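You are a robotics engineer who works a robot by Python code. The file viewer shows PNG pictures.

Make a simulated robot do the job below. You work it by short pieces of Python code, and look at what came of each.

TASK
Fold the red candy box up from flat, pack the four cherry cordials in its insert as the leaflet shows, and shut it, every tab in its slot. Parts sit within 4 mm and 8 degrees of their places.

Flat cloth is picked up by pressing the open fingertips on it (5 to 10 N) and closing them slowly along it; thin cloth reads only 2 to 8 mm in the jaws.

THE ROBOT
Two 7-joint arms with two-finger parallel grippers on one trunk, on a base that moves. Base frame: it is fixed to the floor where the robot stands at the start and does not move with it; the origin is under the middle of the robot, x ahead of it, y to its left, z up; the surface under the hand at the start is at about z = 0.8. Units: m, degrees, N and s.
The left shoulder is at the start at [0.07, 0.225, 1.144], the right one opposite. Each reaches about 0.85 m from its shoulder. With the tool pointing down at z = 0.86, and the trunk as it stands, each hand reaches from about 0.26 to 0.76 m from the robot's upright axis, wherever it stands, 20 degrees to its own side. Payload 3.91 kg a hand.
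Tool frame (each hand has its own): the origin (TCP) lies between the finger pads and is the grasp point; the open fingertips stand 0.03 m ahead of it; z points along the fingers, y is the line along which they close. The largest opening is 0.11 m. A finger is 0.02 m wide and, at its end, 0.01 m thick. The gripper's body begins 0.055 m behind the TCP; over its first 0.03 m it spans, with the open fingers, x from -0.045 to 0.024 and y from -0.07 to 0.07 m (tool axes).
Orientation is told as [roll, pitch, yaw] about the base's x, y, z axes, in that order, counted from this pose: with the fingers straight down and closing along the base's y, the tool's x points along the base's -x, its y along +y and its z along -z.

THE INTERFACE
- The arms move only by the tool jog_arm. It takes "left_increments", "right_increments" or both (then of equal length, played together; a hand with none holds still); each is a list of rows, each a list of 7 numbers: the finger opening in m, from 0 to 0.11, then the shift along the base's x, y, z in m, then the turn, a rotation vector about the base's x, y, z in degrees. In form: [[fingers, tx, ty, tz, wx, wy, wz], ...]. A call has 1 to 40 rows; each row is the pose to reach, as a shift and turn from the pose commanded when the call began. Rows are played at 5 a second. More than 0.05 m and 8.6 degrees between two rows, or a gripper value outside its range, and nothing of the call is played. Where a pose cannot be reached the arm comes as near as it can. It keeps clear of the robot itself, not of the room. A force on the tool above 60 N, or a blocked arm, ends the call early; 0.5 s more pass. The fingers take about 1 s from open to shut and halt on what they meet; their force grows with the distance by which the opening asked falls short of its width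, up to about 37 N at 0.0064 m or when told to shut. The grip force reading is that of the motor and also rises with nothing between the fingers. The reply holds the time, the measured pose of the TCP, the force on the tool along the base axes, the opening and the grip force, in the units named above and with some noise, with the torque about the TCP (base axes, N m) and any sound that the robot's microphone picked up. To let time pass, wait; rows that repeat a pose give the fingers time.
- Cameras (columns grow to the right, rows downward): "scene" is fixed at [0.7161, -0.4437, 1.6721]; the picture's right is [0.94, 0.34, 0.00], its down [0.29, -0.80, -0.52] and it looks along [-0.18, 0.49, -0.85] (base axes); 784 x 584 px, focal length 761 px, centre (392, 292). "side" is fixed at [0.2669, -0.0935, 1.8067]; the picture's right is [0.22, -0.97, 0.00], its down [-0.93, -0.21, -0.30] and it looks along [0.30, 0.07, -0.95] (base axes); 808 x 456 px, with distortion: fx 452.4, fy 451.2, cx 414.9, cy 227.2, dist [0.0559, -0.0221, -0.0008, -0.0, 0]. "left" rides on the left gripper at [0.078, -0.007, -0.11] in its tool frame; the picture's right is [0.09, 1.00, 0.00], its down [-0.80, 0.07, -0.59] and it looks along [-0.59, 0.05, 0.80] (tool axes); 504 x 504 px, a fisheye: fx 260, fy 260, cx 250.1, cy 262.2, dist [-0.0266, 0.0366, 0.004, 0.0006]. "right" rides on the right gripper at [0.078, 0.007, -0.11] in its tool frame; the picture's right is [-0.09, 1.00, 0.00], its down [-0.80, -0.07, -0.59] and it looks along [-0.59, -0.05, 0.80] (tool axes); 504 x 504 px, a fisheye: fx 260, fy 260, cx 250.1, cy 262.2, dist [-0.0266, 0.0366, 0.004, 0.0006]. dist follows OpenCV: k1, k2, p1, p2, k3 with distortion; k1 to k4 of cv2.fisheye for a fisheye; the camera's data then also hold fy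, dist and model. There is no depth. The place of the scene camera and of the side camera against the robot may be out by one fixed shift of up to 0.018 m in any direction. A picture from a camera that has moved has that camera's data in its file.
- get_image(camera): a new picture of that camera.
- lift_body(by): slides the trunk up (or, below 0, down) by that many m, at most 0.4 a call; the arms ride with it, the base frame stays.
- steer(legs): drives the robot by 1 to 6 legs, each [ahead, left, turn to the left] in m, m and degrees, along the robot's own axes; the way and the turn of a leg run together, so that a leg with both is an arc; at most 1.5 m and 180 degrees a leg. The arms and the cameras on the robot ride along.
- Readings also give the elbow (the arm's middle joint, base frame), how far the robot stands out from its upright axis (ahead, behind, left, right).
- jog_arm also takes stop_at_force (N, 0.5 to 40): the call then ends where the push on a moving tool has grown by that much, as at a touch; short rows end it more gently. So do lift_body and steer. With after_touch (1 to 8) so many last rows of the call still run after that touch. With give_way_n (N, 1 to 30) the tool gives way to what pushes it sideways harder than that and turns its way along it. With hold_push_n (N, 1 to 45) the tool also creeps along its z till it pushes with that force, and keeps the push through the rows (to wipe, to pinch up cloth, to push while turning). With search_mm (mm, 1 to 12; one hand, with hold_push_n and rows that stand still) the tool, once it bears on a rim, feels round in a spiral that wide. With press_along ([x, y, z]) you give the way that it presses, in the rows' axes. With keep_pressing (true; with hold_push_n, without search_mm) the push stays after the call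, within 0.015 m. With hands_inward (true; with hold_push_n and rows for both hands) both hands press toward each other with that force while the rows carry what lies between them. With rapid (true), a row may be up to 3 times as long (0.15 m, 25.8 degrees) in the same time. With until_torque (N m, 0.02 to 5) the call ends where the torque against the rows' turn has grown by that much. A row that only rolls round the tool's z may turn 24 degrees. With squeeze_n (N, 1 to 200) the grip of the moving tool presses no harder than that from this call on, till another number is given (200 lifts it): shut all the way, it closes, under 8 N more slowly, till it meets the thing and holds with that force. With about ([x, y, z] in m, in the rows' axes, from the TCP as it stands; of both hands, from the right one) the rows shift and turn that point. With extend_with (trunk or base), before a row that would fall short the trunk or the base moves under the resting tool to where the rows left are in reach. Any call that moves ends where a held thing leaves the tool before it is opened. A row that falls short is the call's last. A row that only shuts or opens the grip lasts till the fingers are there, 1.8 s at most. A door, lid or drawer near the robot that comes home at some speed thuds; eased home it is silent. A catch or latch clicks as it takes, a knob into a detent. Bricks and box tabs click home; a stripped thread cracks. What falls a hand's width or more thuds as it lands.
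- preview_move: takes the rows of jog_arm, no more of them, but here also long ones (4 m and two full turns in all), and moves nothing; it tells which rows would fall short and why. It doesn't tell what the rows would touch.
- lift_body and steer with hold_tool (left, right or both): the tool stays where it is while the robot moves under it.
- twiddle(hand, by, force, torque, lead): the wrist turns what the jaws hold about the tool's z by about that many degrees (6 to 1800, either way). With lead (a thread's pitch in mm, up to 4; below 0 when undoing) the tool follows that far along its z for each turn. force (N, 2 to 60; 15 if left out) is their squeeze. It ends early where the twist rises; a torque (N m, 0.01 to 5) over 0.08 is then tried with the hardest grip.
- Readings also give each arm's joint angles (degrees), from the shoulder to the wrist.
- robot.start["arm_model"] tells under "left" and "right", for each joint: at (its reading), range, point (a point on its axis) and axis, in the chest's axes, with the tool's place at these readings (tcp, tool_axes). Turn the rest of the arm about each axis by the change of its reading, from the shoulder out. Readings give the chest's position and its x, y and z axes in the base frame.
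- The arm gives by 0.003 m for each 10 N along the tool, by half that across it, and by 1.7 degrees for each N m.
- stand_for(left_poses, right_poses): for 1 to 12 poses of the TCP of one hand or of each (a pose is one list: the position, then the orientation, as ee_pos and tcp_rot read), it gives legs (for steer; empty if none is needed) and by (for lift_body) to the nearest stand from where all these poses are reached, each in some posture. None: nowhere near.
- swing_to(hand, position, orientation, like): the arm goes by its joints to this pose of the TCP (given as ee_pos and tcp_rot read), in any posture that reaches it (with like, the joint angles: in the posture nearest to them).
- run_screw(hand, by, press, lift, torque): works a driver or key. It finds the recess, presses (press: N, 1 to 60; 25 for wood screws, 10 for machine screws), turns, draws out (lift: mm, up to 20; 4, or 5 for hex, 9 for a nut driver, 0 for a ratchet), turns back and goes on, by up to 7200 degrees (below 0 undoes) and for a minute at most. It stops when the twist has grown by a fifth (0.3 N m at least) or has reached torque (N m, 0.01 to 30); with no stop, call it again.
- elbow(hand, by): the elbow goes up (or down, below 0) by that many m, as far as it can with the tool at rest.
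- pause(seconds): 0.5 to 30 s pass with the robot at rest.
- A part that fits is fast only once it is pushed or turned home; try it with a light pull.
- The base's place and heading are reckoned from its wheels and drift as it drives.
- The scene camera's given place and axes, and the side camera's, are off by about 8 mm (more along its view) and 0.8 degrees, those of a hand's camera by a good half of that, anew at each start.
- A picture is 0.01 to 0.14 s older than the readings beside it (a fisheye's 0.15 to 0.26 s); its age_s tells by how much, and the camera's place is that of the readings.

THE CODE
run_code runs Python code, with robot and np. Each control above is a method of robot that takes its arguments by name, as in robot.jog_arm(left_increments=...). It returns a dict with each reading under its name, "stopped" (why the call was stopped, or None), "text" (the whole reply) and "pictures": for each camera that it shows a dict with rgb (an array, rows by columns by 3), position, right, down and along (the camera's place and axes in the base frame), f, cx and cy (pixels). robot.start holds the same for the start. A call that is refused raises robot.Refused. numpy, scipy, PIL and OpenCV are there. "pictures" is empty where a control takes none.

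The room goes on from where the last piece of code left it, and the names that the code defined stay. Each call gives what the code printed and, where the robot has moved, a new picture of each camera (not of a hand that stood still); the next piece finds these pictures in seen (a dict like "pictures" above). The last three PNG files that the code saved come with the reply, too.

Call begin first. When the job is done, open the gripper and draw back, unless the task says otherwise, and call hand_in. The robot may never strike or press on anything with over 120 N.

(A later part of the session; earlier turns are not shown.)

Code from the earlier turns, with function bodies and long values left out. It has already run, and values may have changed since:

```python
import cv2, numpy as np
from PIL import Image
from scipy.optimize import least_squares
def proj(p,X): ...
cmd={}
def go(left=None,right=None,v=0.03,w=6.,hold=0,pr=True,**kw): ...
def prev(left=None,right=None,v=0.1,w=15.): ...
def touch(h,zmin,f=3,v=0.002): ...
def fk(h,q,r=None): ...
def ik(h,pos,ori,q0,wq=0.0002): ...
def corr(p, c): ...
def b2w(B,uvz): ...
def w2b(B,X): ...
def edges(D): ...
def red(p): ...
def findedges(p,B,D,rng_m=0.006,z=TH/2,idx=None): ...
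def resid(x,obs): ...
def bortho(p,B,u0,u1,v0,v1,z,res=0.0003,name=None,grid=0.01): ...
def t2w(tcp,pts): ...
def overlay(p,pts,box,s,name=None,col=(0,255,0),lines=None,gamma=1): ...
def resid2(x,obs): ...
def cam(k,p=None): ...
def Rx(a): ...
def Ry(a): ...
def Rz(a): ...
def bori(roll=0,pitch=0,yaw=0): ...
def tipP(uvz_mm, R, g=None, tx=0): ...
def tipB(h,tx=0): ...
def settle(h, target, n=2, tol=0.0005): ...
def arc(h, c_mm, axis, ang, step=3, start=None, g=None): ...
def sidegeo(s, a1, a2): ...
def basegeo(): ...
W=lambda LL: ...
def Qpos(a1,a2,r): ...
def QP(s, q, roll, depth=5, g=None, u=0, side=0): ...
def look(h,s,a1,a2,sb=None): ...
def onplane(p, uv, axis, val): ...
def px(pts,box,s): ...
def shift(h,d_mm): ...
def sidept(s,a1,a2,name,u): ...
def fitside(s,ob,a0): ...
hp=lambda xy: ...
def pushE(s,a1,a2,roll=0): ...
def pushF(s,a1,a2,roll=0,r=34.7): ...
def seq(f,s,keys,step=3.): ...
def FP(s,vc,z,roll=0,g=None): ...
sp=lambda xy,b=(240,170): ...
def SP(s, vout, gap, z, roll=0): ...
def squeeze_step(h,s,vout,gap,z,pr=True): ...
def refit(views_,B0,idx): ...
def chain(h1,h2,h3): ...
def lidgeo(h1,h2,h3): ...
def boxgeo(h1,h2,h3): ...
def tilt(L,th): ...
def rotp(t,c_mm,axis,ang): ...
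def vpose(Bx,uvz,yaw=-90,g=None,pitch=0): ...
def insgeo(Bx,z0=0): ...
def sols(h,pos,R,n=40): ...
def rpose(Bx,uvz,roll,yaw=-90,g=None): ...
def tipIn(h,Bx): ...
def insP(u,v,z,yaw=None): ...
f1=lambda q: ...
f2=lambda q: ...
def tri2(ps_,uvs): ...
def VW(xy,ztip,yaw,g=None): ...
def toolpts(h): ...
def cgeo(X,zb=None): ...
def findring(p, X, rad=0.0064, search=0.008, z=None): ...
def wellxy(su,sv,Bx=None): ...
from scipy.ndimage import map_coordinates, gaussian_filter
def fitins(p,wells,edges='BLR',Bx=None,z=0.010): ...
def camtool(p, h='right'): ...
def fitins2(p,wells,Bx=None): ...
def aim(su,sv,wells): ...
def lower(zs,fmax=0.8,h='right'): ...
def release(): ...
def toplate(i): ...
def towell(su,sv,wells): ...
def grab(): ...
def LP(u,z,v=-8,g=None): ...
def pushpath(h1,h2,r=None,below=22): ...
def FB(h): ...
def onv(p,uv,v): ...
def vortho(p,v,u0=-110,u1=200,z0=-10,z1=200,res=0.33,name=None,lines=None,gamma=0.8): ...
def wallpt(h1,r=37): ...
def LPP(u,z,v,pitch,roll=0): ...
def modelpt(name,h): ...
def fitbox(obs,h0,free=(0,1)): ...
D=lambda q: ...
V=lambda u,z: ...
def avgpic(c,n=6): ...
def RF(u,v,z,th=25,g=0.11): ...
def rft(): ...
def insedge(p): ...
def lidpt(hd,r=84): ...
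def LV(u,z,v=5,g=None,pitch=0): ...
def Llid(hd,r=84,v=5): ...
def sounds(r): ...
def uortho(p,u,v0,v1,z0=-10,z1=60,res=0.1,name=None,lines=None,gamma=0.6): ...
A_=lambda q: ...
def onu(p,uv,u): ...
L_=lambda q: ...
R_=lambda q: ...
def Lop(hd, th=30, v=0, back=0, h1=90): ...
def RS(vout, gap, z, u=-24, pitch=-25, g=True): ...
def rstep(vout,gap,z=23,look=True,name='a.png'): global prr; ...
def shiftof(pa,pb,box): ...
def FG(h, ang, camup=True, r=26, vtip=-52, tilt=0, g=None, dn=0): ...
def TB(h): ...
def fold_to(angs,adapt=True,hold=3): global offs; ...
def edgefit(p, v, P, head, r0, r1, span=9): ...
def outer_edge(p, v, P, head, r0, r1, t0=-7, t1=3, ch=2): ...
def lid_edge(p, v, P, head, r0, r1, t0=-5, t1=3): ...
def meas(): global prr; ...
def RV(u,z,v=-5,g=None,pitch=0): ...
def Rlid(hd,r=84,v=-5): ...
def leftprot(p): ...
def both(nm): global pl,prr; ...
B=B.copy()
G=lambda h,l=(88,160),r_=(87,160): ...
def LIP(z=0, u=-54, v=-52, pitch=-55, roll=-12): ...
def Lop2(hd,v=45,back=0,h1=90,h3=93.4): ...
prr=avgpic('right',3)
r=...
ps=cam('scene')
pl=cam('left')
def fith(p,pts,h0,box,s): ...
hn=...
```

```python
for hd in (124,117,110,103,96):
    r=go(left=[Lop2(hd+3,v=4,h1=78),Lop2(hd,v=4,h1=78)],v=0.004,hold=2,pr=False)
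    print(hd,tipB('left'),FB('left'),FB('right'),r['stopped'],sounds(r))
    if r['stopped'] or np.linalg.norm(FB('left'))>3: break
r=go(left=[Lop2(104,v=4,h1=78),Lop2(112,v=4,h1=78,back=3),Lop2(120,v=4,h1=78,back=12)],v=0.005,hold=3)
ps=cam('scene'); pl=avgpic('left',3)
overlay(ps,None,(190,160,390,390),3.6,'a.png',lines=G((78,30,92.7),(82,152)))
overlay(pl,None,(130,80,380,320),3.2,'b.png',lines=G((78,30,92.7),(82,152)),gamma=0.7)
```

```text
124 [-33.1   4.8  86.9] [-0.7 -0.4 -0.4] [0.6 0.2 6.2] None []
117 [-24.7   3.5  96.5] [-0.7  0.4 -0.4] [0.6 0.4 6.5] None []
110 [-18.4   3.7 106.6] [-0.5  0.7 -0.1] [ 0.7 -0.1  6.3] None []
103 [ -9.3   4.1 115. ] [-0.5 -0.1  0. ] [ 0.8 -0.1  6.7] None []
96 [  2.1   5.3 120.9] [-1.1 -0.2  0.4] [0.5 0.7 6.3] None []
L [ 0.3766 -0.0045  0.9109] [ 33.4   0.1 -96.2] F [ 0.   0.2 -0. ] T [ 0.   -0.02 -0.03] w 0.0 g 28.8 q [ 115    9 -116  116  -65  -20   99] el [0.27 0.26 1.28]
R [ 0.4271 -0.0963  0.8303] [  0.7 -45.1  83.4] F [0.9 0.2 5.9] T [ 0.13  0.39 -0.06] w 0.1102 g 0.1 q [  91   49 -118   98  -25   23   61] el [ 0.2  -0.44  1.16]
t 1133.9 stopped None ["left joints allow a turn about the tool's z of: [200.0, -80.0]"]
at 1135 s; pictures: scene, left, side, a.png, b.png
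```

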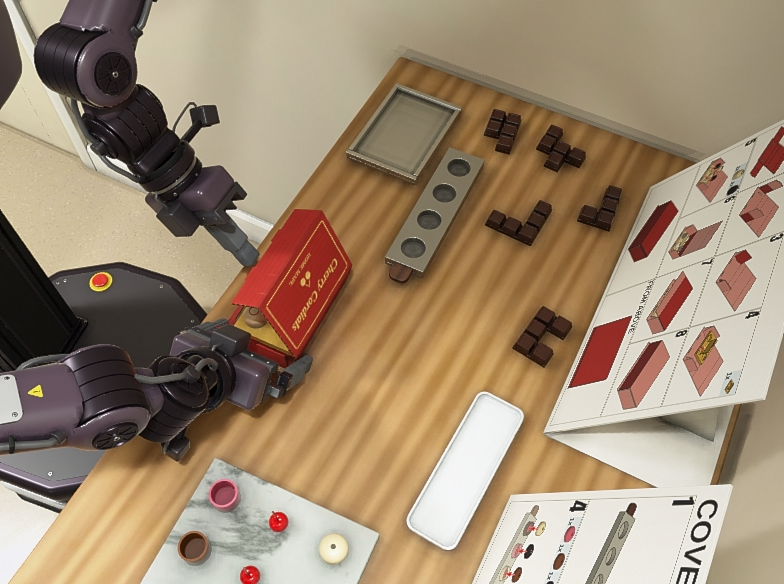

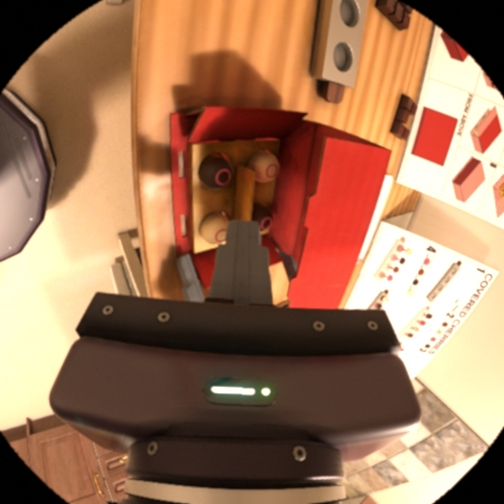

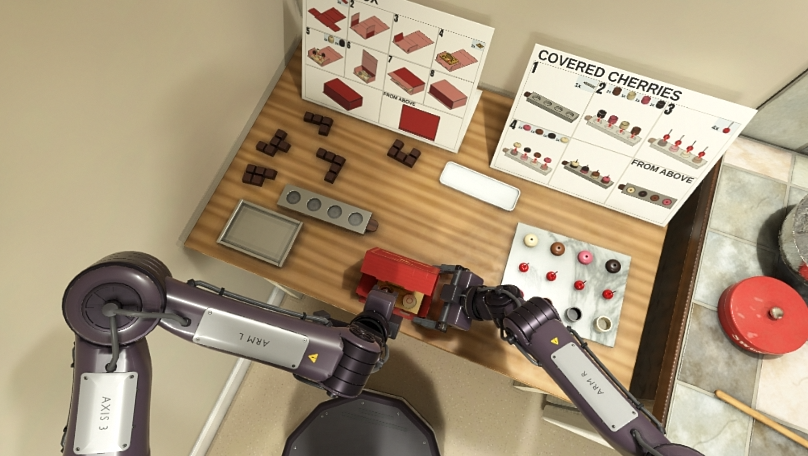

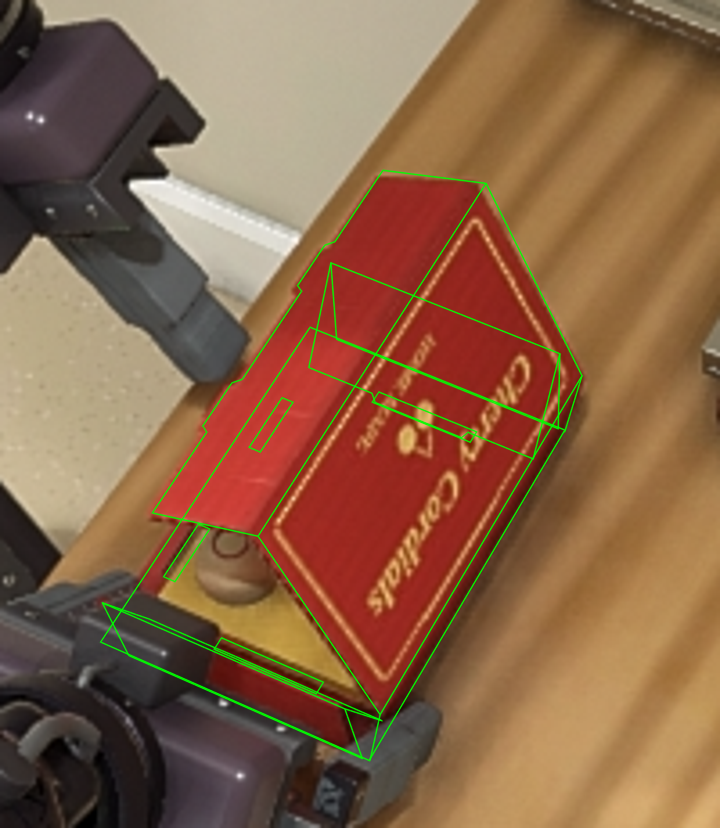

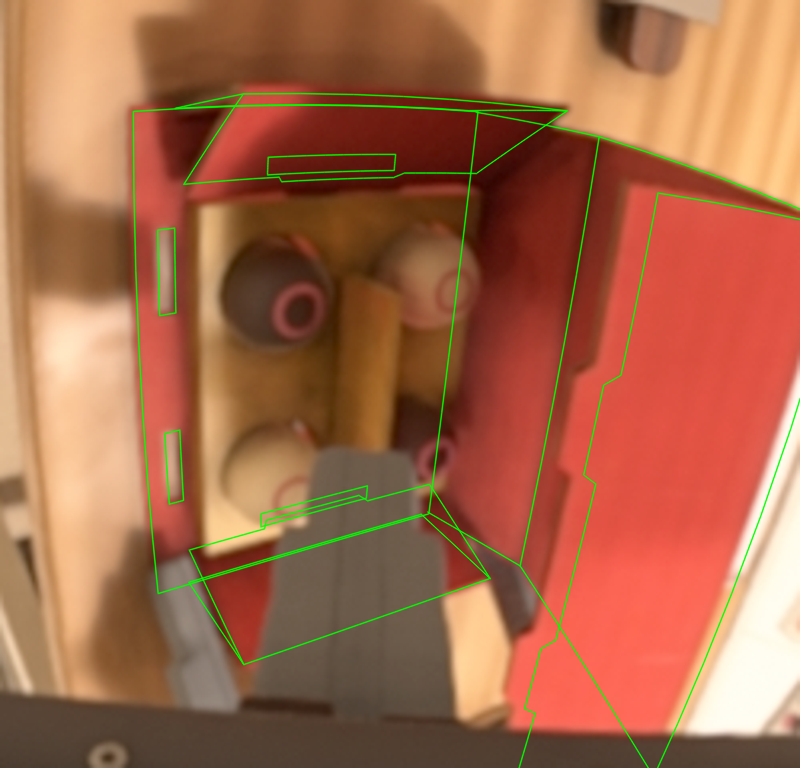

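```python
hn=np.array([78,30.5,94.])
def LS(vout,gap,z,u=-22,pitch=-38,g=True):
    return vpose(B,(u,(vout-gap/2),z),yaw=-180,g=(gap/1000. if g else None),pitch=pitch)
path=[LV(-85,90,50,pitch=-35),vpose(B,(-85,68,80),yaw=-135,pitch=-36,g=0.02),LS(88,32,75,u=-75),LS(88,32,56,u=-46)]
prev(left=path+[LS(88,32,25),LS(77,13,24)])
r=go(left=path,v=0.012,w=7,hold=2)
pl=avgpic('left',3)
overlay(pl,None,(170,80,400,300),3.8,'a.png',lines=G(hn,(81,150)),gamma=0.7)
print(tipB('left'),np.round(w2b(B,pl['position'])*1000,1))
```

```text
every row is in reach
L [0.374  0.0627 0.8807] [ -0.1  38.2 173.8] F [ 0.1 -0.1 -0. ] T [0.03 0.01 0.01] w 0.0323 g 0.1 q [ 119   15 -131  126  -53  -32    7] el [0.25 0.29 1.29]
R [ 0.427  -0.0962  0.8302] [  0.9 -45.   83.4] F [ 1.1 -0.1  6.1] T [ 0.13  0.42 -0.03] w 0.1102 g 0.0 q [  91   49 -118   97  -25   23   61] el [ 0.2  -0.44  1.16]
t 1141.1 stopped None ["left joints allow a turn about the tool's z of: [190.0, -180.0]"]
[-46.6  72.   56.8] [[-70.   74.1 225.8]]
at 1142 s; pictures: scene, left, side, a.png
```

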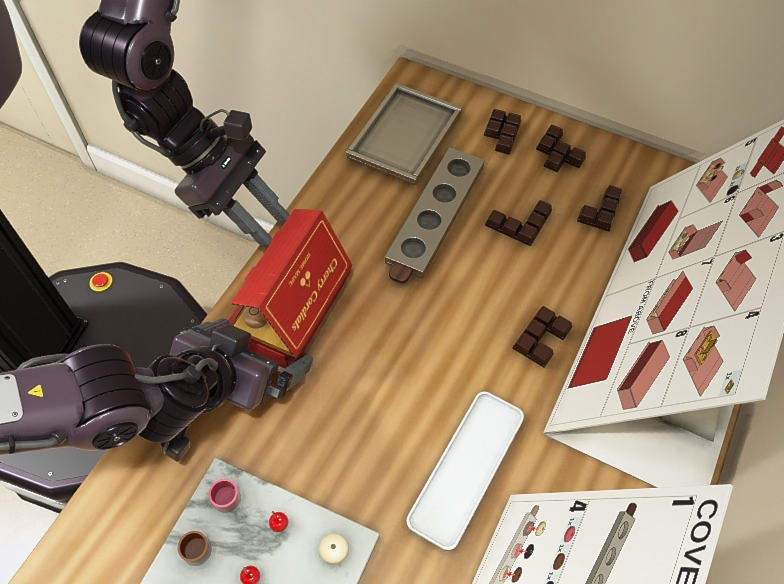

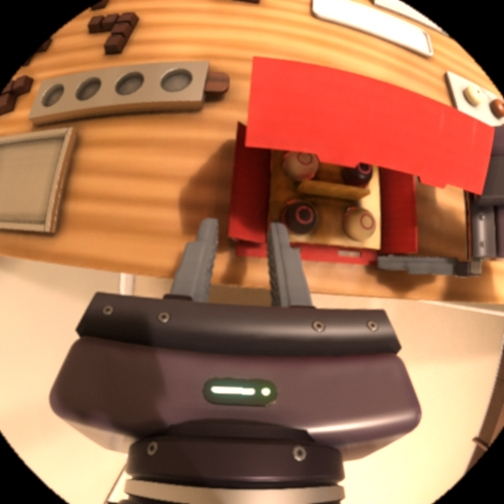

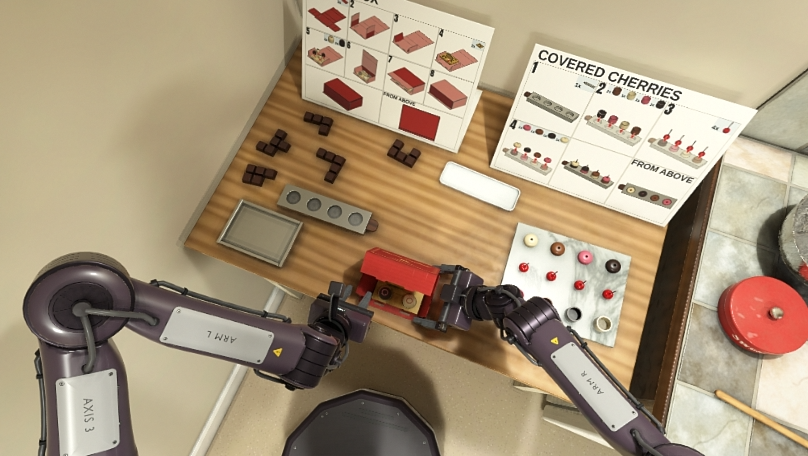

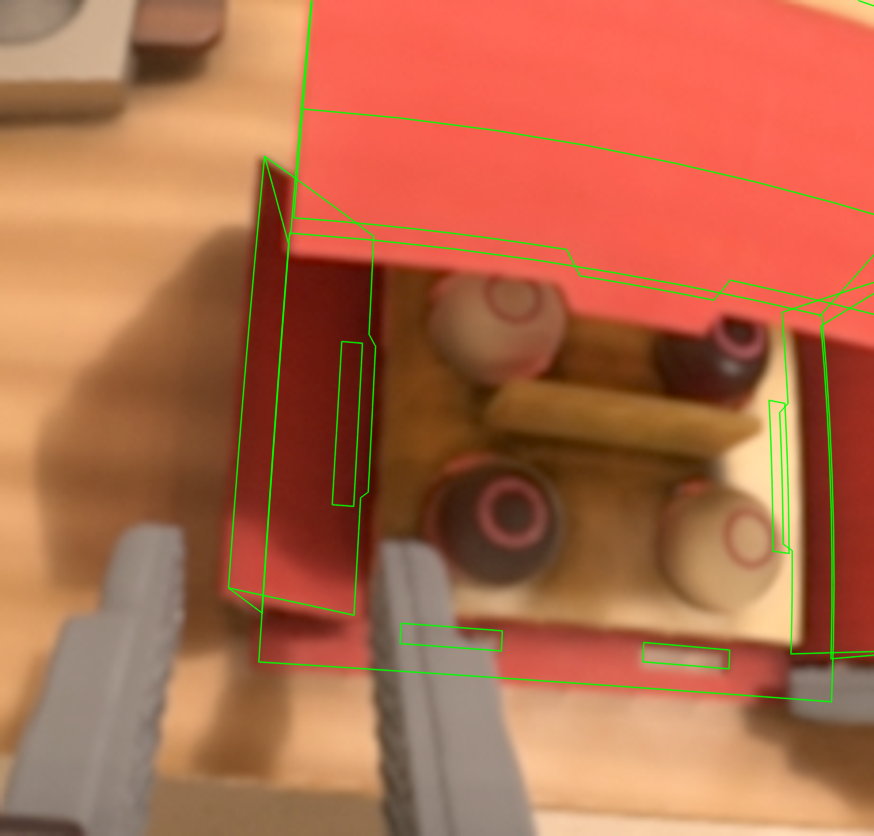

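```python
r=go(left=[LS(88,32,38,u=-32),LS(88,32,24.5)],v=0.004,hold=3,pr=False); print(tipB('left'),FB('left'))
def lstep(vout,gap,z=24.5,look=True,g=True):
    global pl
    r=go(left=[LS(vout,gap,z,g=g)],v=0.0008,hold=4,pr=False)
    print('vout',vout,'gap',gap,'tip',tipB('left'),'w',r['left_grip_width'],'g',r['left_grasp_force'],'FL',FB('left'),'FR',FB('right'),r['stopped'],sounds(r))
    if look:
        pl=avgpic('left',4)
        im=bortho(pl,B,-0.03,0.04,0.04,0.092,0.002,res=0.00012,grid=0.005)
        return (255*(im/255.)**0.55).astype(np.uint8)
a=lstep(85,25)
b=lstep(83.5,20.5)
Image.fromarray(np.hstack([a,b])).save('a.png')
print(np.round(w2b(B,pl['position'])*1000,1))
```

```text
[-22.1  71.8  24.7] [ 0.2 -0.1 -0.2]
vout 85 gap 25 tip [-22.2  72.   24.6] w 0.0248 g 0.3 FL [ 0.2 -0.8  0.5] FR [0.9 0.1 6.1] None []
vout 83.5 gap 20.5 tip [-21.4  73.4  25.3] w 0.0202 g 0.4 FL [-0.2 -0.7 -0.1] FR [0.8 0.1 6.2] None []
[[-43.9  75.6 193.7]]
at 1151 s; pictures: scene, left, side, a.png
```

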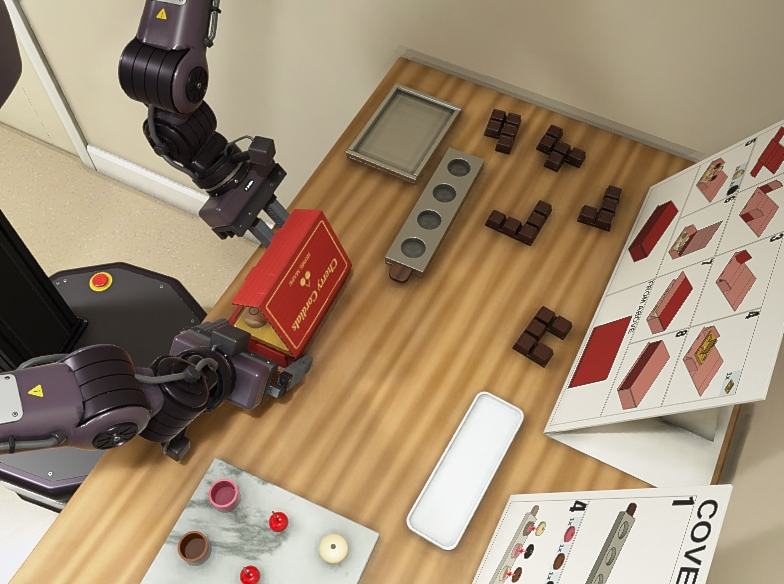

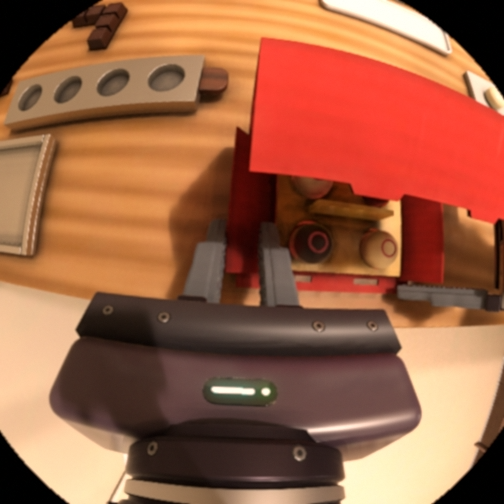

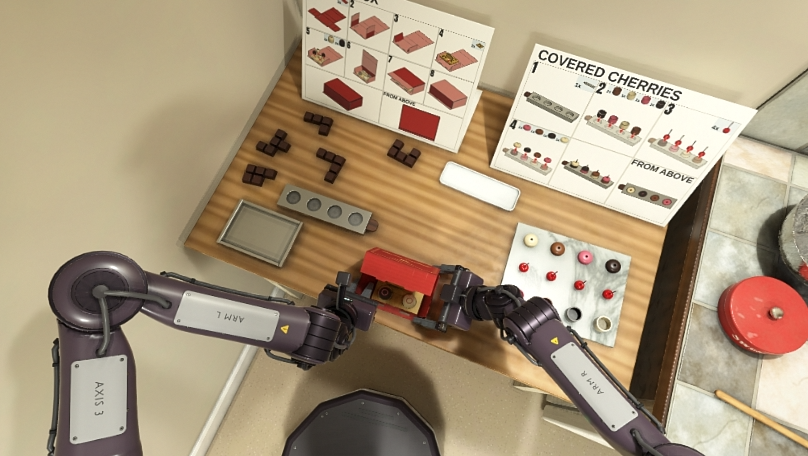

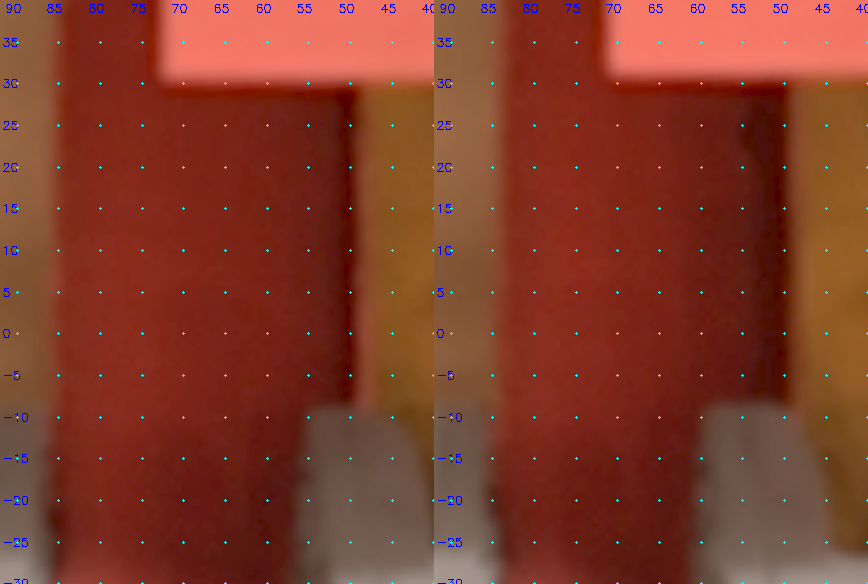

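```python
def enh(p,v0=0.044,v1=0.088):
    im=bortho(p,B,-0.03,0.035,v0,v1,0.002,res=0.0001,grid=0).astype(float)
    out=np.clip(255*(im/110.)**0.7,0,255).astype(np.uint8).copy()
    for v in np.arange(np.ceil(v0*200)*5,v1*1000,5):
        x=int(round((v1*1000-v)/0.1)); cv2.putText(out,'%d'%v,(x-8,12),0,0.4,(0,255,255),1); cv2.line(out,(x,15),(x,25),(0,255,255),1); cv2.line(out,(x,340),(x,346),(0,255,255),1)
    return out
def vprof(p,u0,u1,vs,z=2):
    im=p['rgb'].astype(float); out=[]
    for c in range(3):
        o=[]
        for u in np.arange(u0,u1,0.7):
            uv=proj(p,b2w(B,np.c_[np.full(len(vs),u),vs,np.full(len(vs),z)]/1000)); o.append(map_coordinates(im[...,c],[uv[:,1],uv[:,0]],order=3))
        out.append(np.mean(o,0))
    return np.array(out)
a=enh(pl)
lstep(83,17.3); b=enh(pl)
Image.fromarray(np.hstack([a,b])).save('a.png')
vs=np.arange(48,64,1.); print(vs); print(np.round(vprof(pl,-5,15,vs))); print(np.round(vprof(pl,23,27,vs)))
```

```text
vout 83 gap 17.3 tip [-23.2  73.6  25.7] w 0.0178 g 1.0 FL [ 0.1 -0.3  0.9] FR [0.9 0.  6.4] None []
[48. 49. 50. 51. 52. 53. 54. 55. 56. 57. 58. 59. 60. 61. 62. 63.]
[[83. 64. 41. 28. 25. 26. 29. 35. 40. 42. 44. 46. 48. 52. 55. 59.]
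 [31. 18.  5.  0.  1.  2.  3.  5.  5.  5.  5.  5.  5.  5.  6.  6.]
 [ 8.  4.  0. -0.  0.  1.  1.  2.  3.  2.  2.  2.  2.  2.  2.  3.]]
[[85. 74. 54. 40. 37. 36. 37. 38. 41. 46. 50. 52. 55. 56. 59. 62.]
 [27. 18.  6.  1.  1.  1.  1.  1.  2.  3.  4.  4.  5.  4.  5.  6.]
 [ 7.  5. -0. -0.  0.  0.  1.  0.  0.  1.  1.  1.  1.  1.  1.  2.]]
at 1155 s; pictures: scene, side, a.png
```

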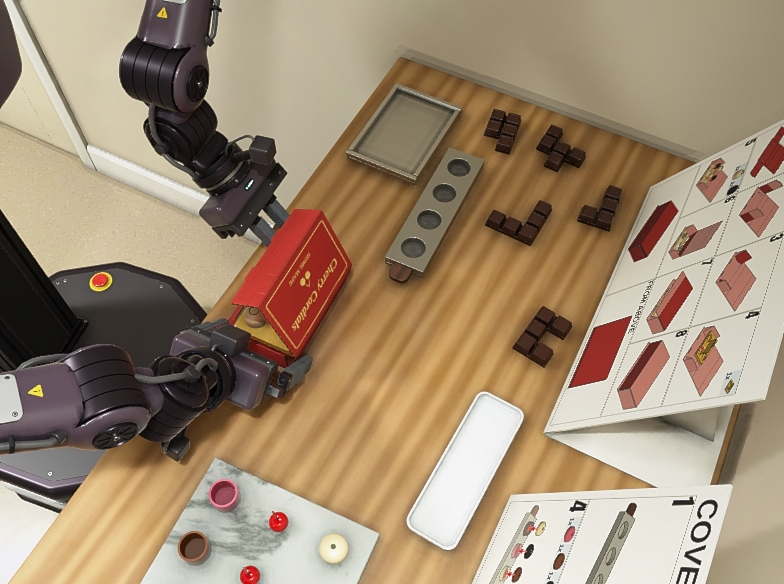

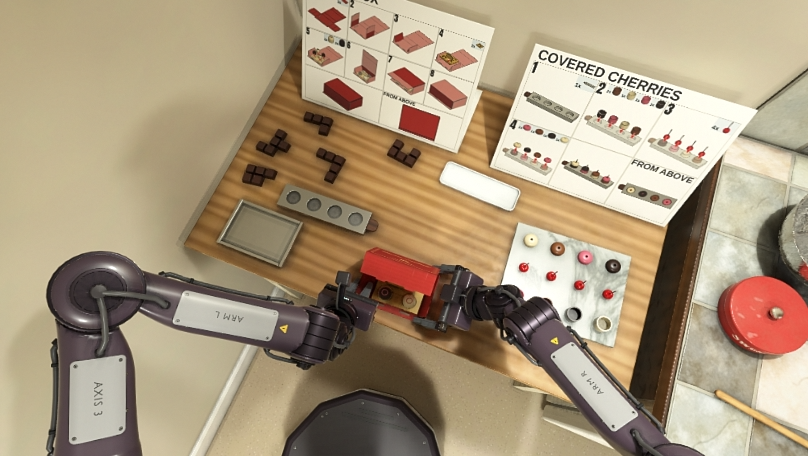

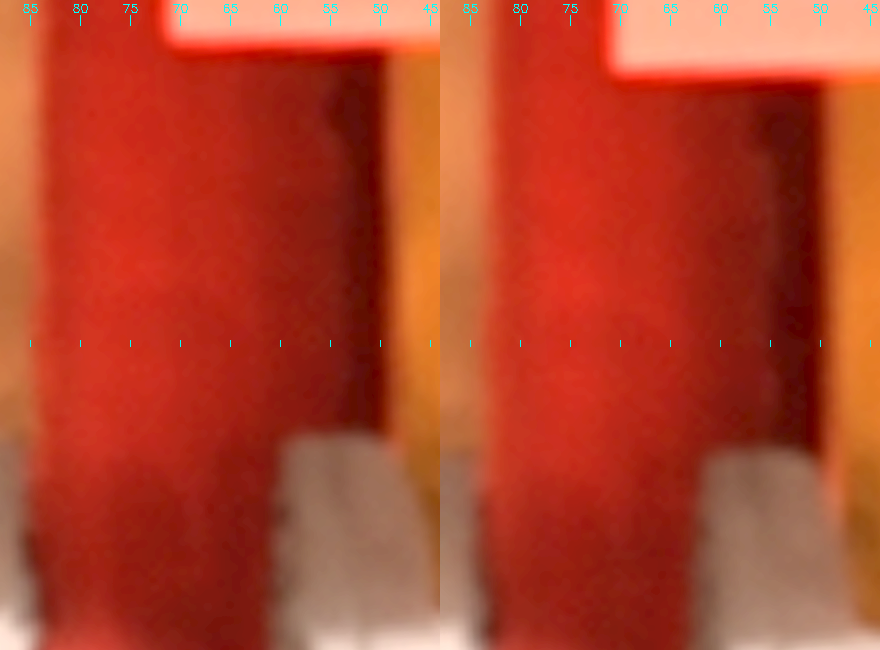

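```python
a=enh(pl)
lstep(81.2,14.2); b=enh(pl)
Image.fromarray(np.hstack([a,b])).save('a.png')
print(vs); print(np.round(vprof(pl,-5,15,vs))); print(np.round(vprof(pl,23,27,vs)))
```

```text
vout 81.2 gap 14.2 tip [-24.2  71.9  26. ] w 0.0146 g 1.8 FL [-0.5 -3.   1.4] FR [0.6 1.2 6.3] None ['heard: click']
[48. 49. 50. 51. 52. 53. 54. 55. 56. 57. 58. 59. 60. 61. 62. 63.]
[[85. 78. 63. 41. 26. 22. 22. 23. 26. 27. 29. 34. 38. 41. 45. 49.]
 [33. 27. 17.  6.  1.  1.  1.  2.  3.  4.  4.  4.  4.  4.  4.  5.]
 [ 8.  7.  5.  1. -0.  0.  1.  1.  1.  2.  1.  2.  2.  2.  2.  2.]]
[[96. 93. 86. 73. 63. 61. 61. 63. 65. 65. 67. 69. 72. 73. 76. 77.]
 [29. 27. 20. 12.  7.  7.  7.  8.  8.  8.  8.  8.  9.  9.  9.  9.]
 [ 8.  9.  7.  4.  4.  4.  4.  4.  5.  4.  5.  5.  6.  5.  5.  5.]]
at 1158 s; pictures: scene, side, a.png
```

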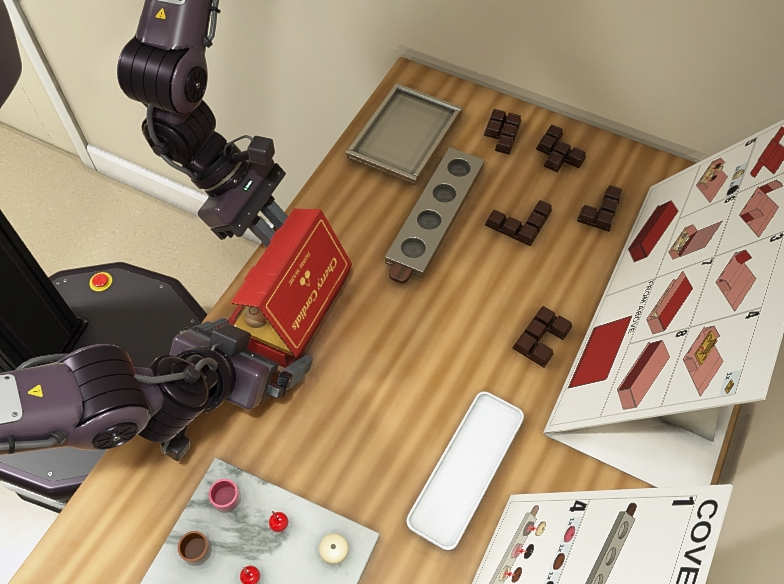

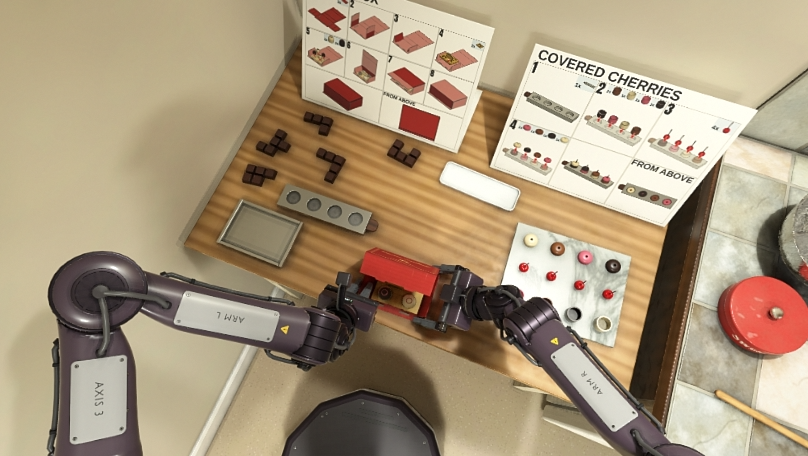

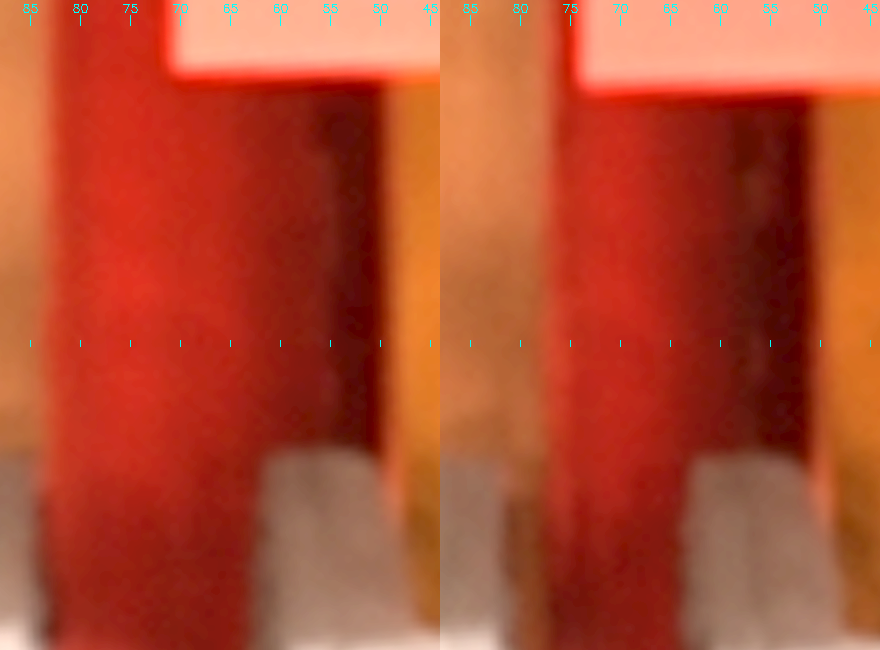

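```python
r=go(left=[(None,None,0.026)],hold=6,pr=False); print(sounds(r),FB('left'),FB('right'))
pl=avgpic('left',4); a=enh(pl)
r=go(left=[LS(86.5,26,56,u=-46)],v=0.005,hold=2,pr=False); print(sounds(r),FB('left'))
r=go(left=[vpose(B,(-52,30,58),yaw=-180,pitch=-38)],v=0.008,hold=3); print(sounds(r))
pl=avgpic('left',5); print(np.round(w2b(B,pl['position'])*1000,1))
Image.fromarray(a).save('a.png')
im=bortho(pl,B,-0.065,0.05,-0.09,0.09,0.010,res=0.0002); Image.fromarray((255*(im/255.)**0.55).astype(np.uint8)).save('b.png')
overlay(pl,None,(170,100,420,300),3.6,'c.png',lines=G(hn,(88.5,160)),gamma=0.6)
```

```text
[] [-0.  -0.7  0.2] [0.5 0.6 6.5]
[] [ 0.1 -0.2  0.3]
L [0.3652 0.0214 0.8825] [  0.3  38.  173.9] F [ 0.   0.  -0.1] T [ 0.02 -0.02  0.  ] w 0.0264 g 0.1 q [ 112   11 -121  122  -64  -33   12] el [0.27 0.27 1.26]
R [ 0.4268 -0.0959  0.8303] [  0.7 -45.1  83.5] F [0.6 0.7 6.2] T [ 0.16  0.34 -0.06] w 0.1102 g 0.0 q [  91   49 -118   98  -25   23   61] el [ 0.2  -0.44  1.15]
t 1165.1 stopped None ["left joints allow a turn about the tool's z of: [180.0, -170.0]"]
[]
[[-73.7  32.1 227.4]]
at 1167 s; pictures: scene, left, side, a.png, b.png, c.png
```

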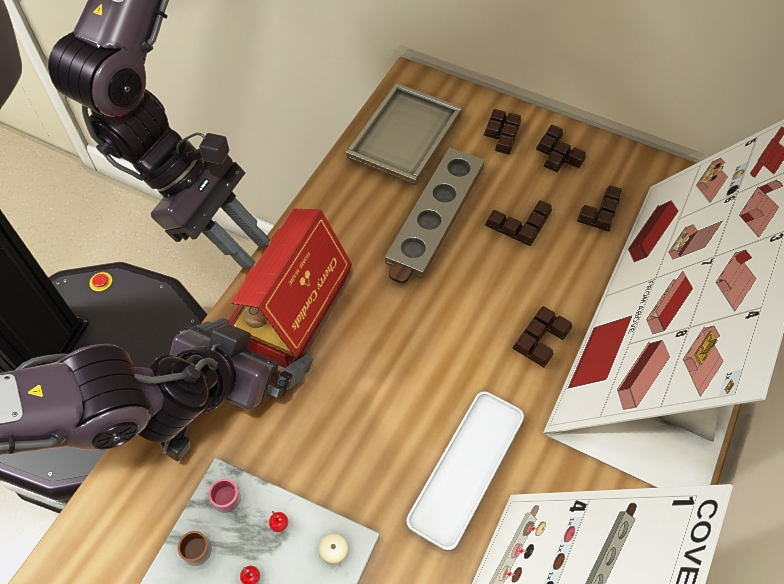

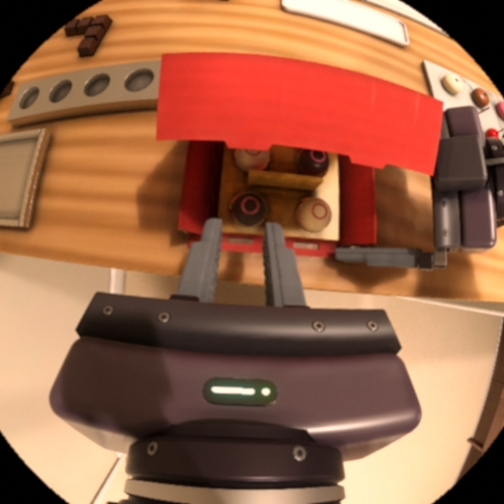

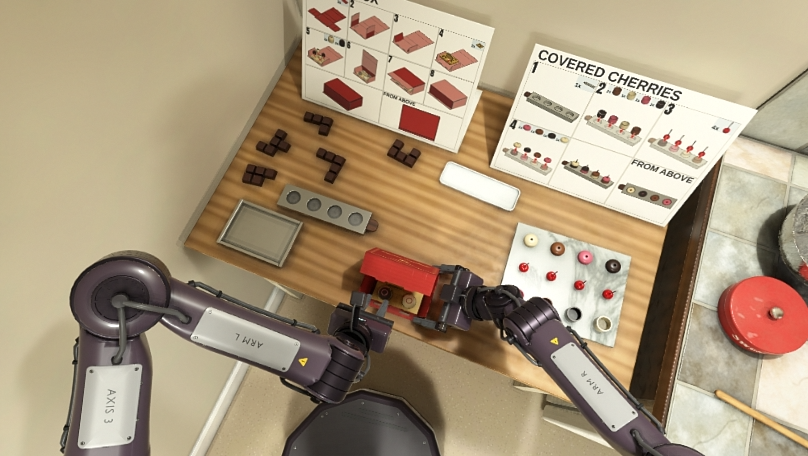

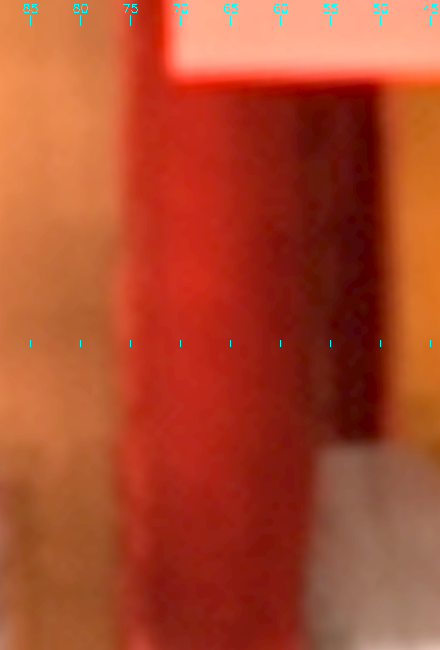

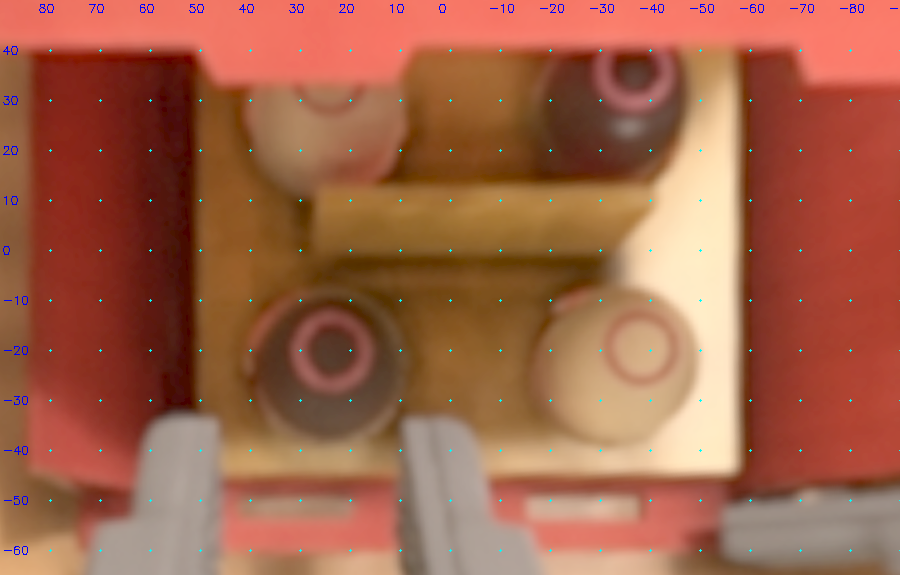

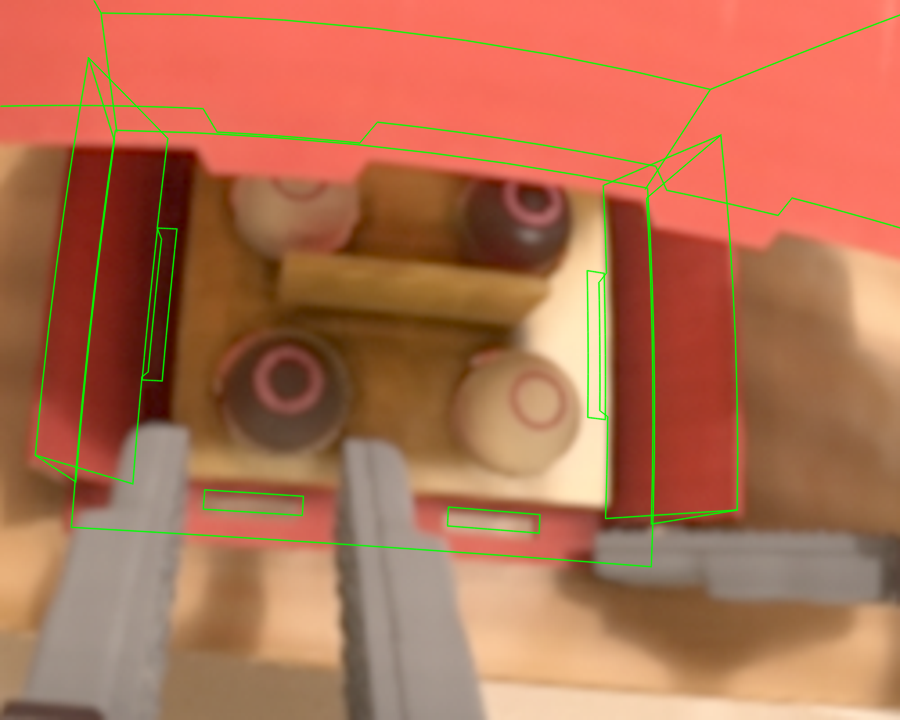

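```python
def RB(u,v,z,g=None,pitch=-45): return vpose(B,(u,v,z),yaw=-180,g=g,pitch=pitch)
path=[RB(-30,-3.5,66,0.072),RB(-8,-3.5,46)]
prev(left=path+[RB(7,-3.5,32)])
```

```text
every row is in reach
at 1167 s; pictures: scene, side
```

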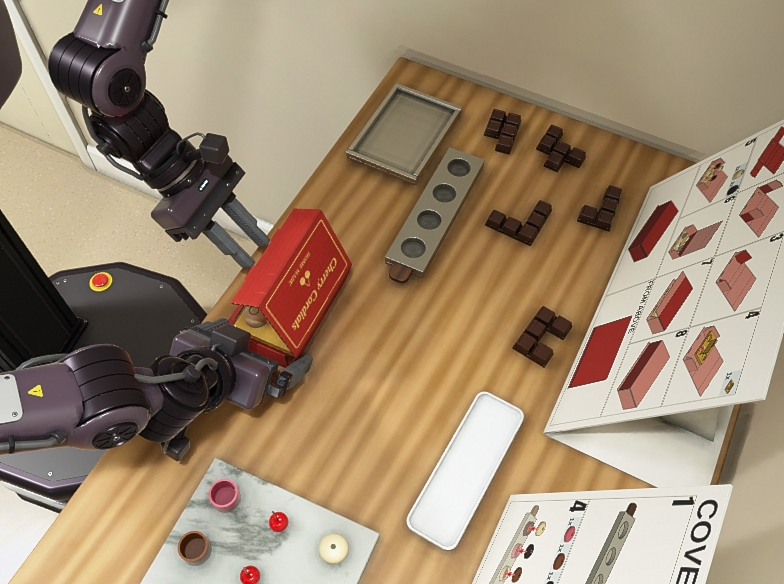

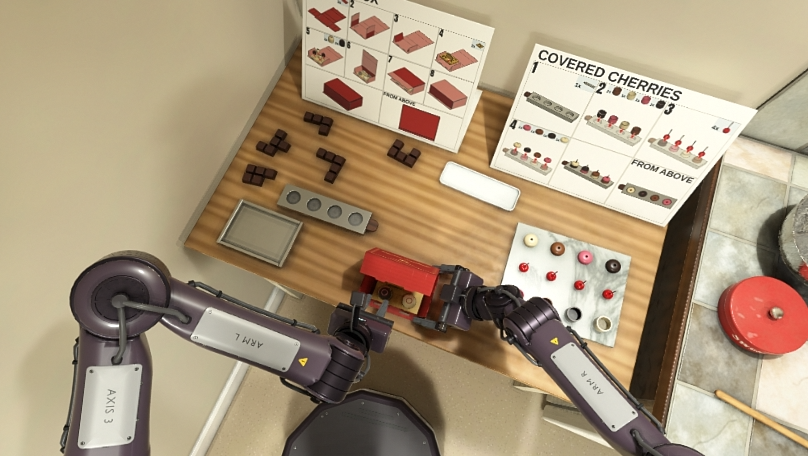

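```python
r=go(left=path,v=0.006,hold=3,pr=False); print(tipB('left'),FB('left'),FB('right'),r['stopped'])
pl=avgpic('left',3)
ins=lambda du,dv: insgeo(np.r_[b2w(B,[du/1000,dv/1000,0])[0][:2],B[2]],0.002)
overlay(pl,None,(130,130,380,330),3.6,'a.png',lines=ins(0.85,-3.85)+G(hn,(88.5,160))[4:9],gamma=0.6)
ps=cam('scene'); overlay(ps,None,(190,160,390,390),3.6,'b.png')
```

```text
[-7.9 -2.9 47.9] [ 0.2 -0.2 -0.1] [0.3 0.7 6.3] None
at 1171 s; pictures: scene, left, side, a.png, b.png
```

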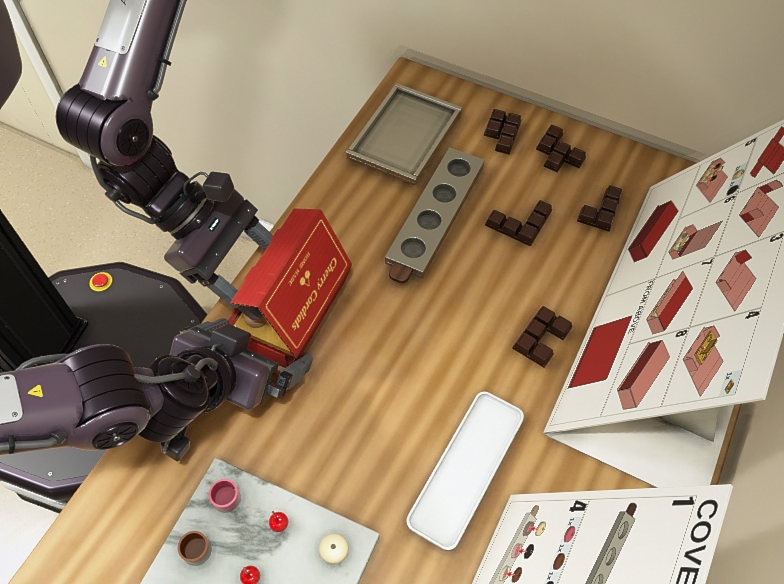

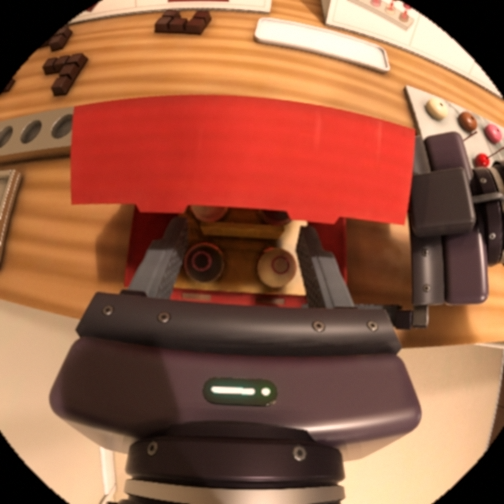

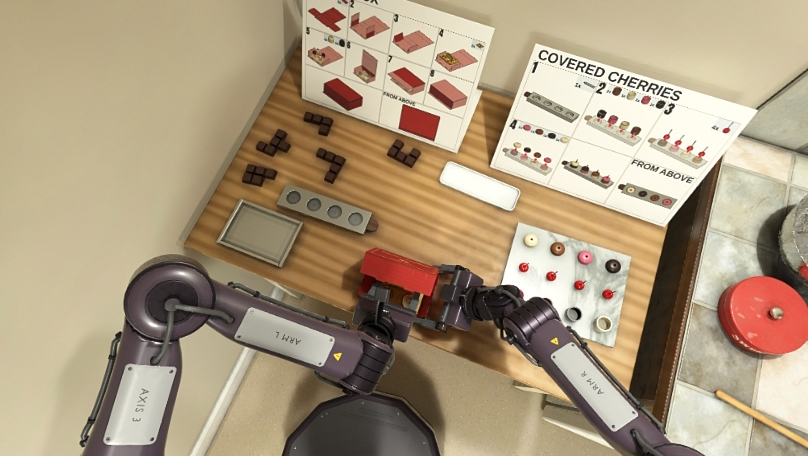

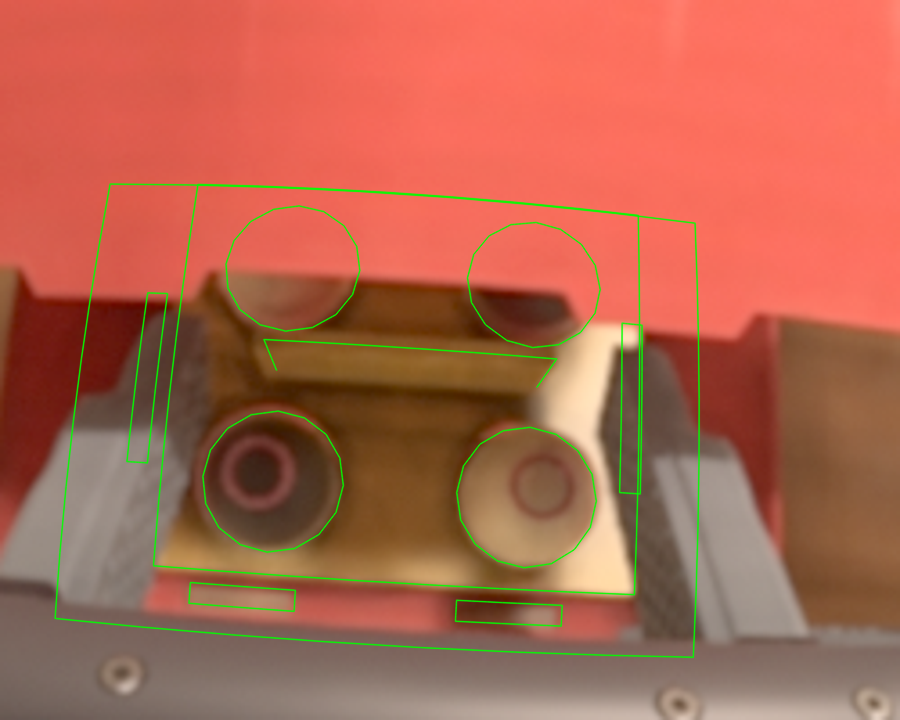

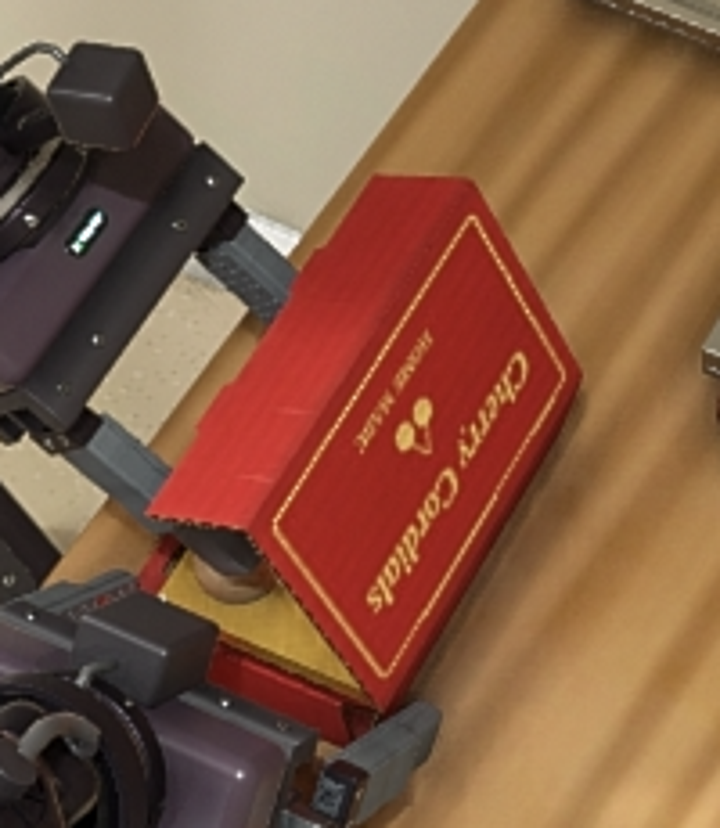

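```python
r=go(left=[RB(6,-3.7,31.5)],v=0.002,hold=3,pr=False); print(tipB('left'),FB('left'),r['stopped'])
if np.linalg.norm(FB('left'))<1.5:
    r=go(left=[(None,None,0.063)],hold=3,pr=False)
    r=go(left=[(None,None,0.050)],hold=9,squeeze_n=5,pr=False); print('w',r['left_grip_width'],r['left_grasp_force'],FB('left'),sounds(r))
    pl=avgpic('left',2); overlay(pl,None,(130,170,380,330),3.6,'a.png',gamma=0.6)
    if 0.054<r['left_grip_width']<0.061:
        r=go(left=[shift('left',(-1.9,4.5,0))],v=0.0007,hold=3,pr=False); print(FB('left'),FB('right'),r['stopped'],sounds(r))
        r=go(left=[(None,None,0.072)],hold=6,squeeze_n=200,pr=False); print(r['left_grip_width'],FB('left'))
        r=go(left=[shift('left',(-14,0,15))],v=0.003,pr=False)
        r=go(left=[RB(-50,0,62,pitch=-38)],v=0.008,hold=3,pr=False)
        pl=avgpic('left',5); print(np.round(w2b(B,pl['position'])*1000,1))
        im=bortho(pl,B,-0.065,0.05,-0.09,0.09,0.010,res=0.0002); Image.fromarray((255*(im/255.)**0.55).astype(np.uint8)).save('b.png')
        overlay(pl,None,(130,110,380,300),3.6,'c.png',lines=ins(0,0)+G(hn,(88.5,160))[4:9],gamma=0.6)
```

```text
[ 5.6 -4.8 31.4] [-0.2 -0.2  0.4] None
STOP stopped in row 3 (left hand): the held thing left the tool; the commanded pose is now the measured one
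w 0.0595 10.8 [0.1 0.7 0. ] []
[ 0.  -0.5 -0.2] [-0.1 -0.4  0.5] None []
0.0713 [ 0.  -0.1 -0.4]
[[-71.4   1.8 231.2]]
at 1188 s; pictures: scene, left, side, a.png, b.png, c.png
```

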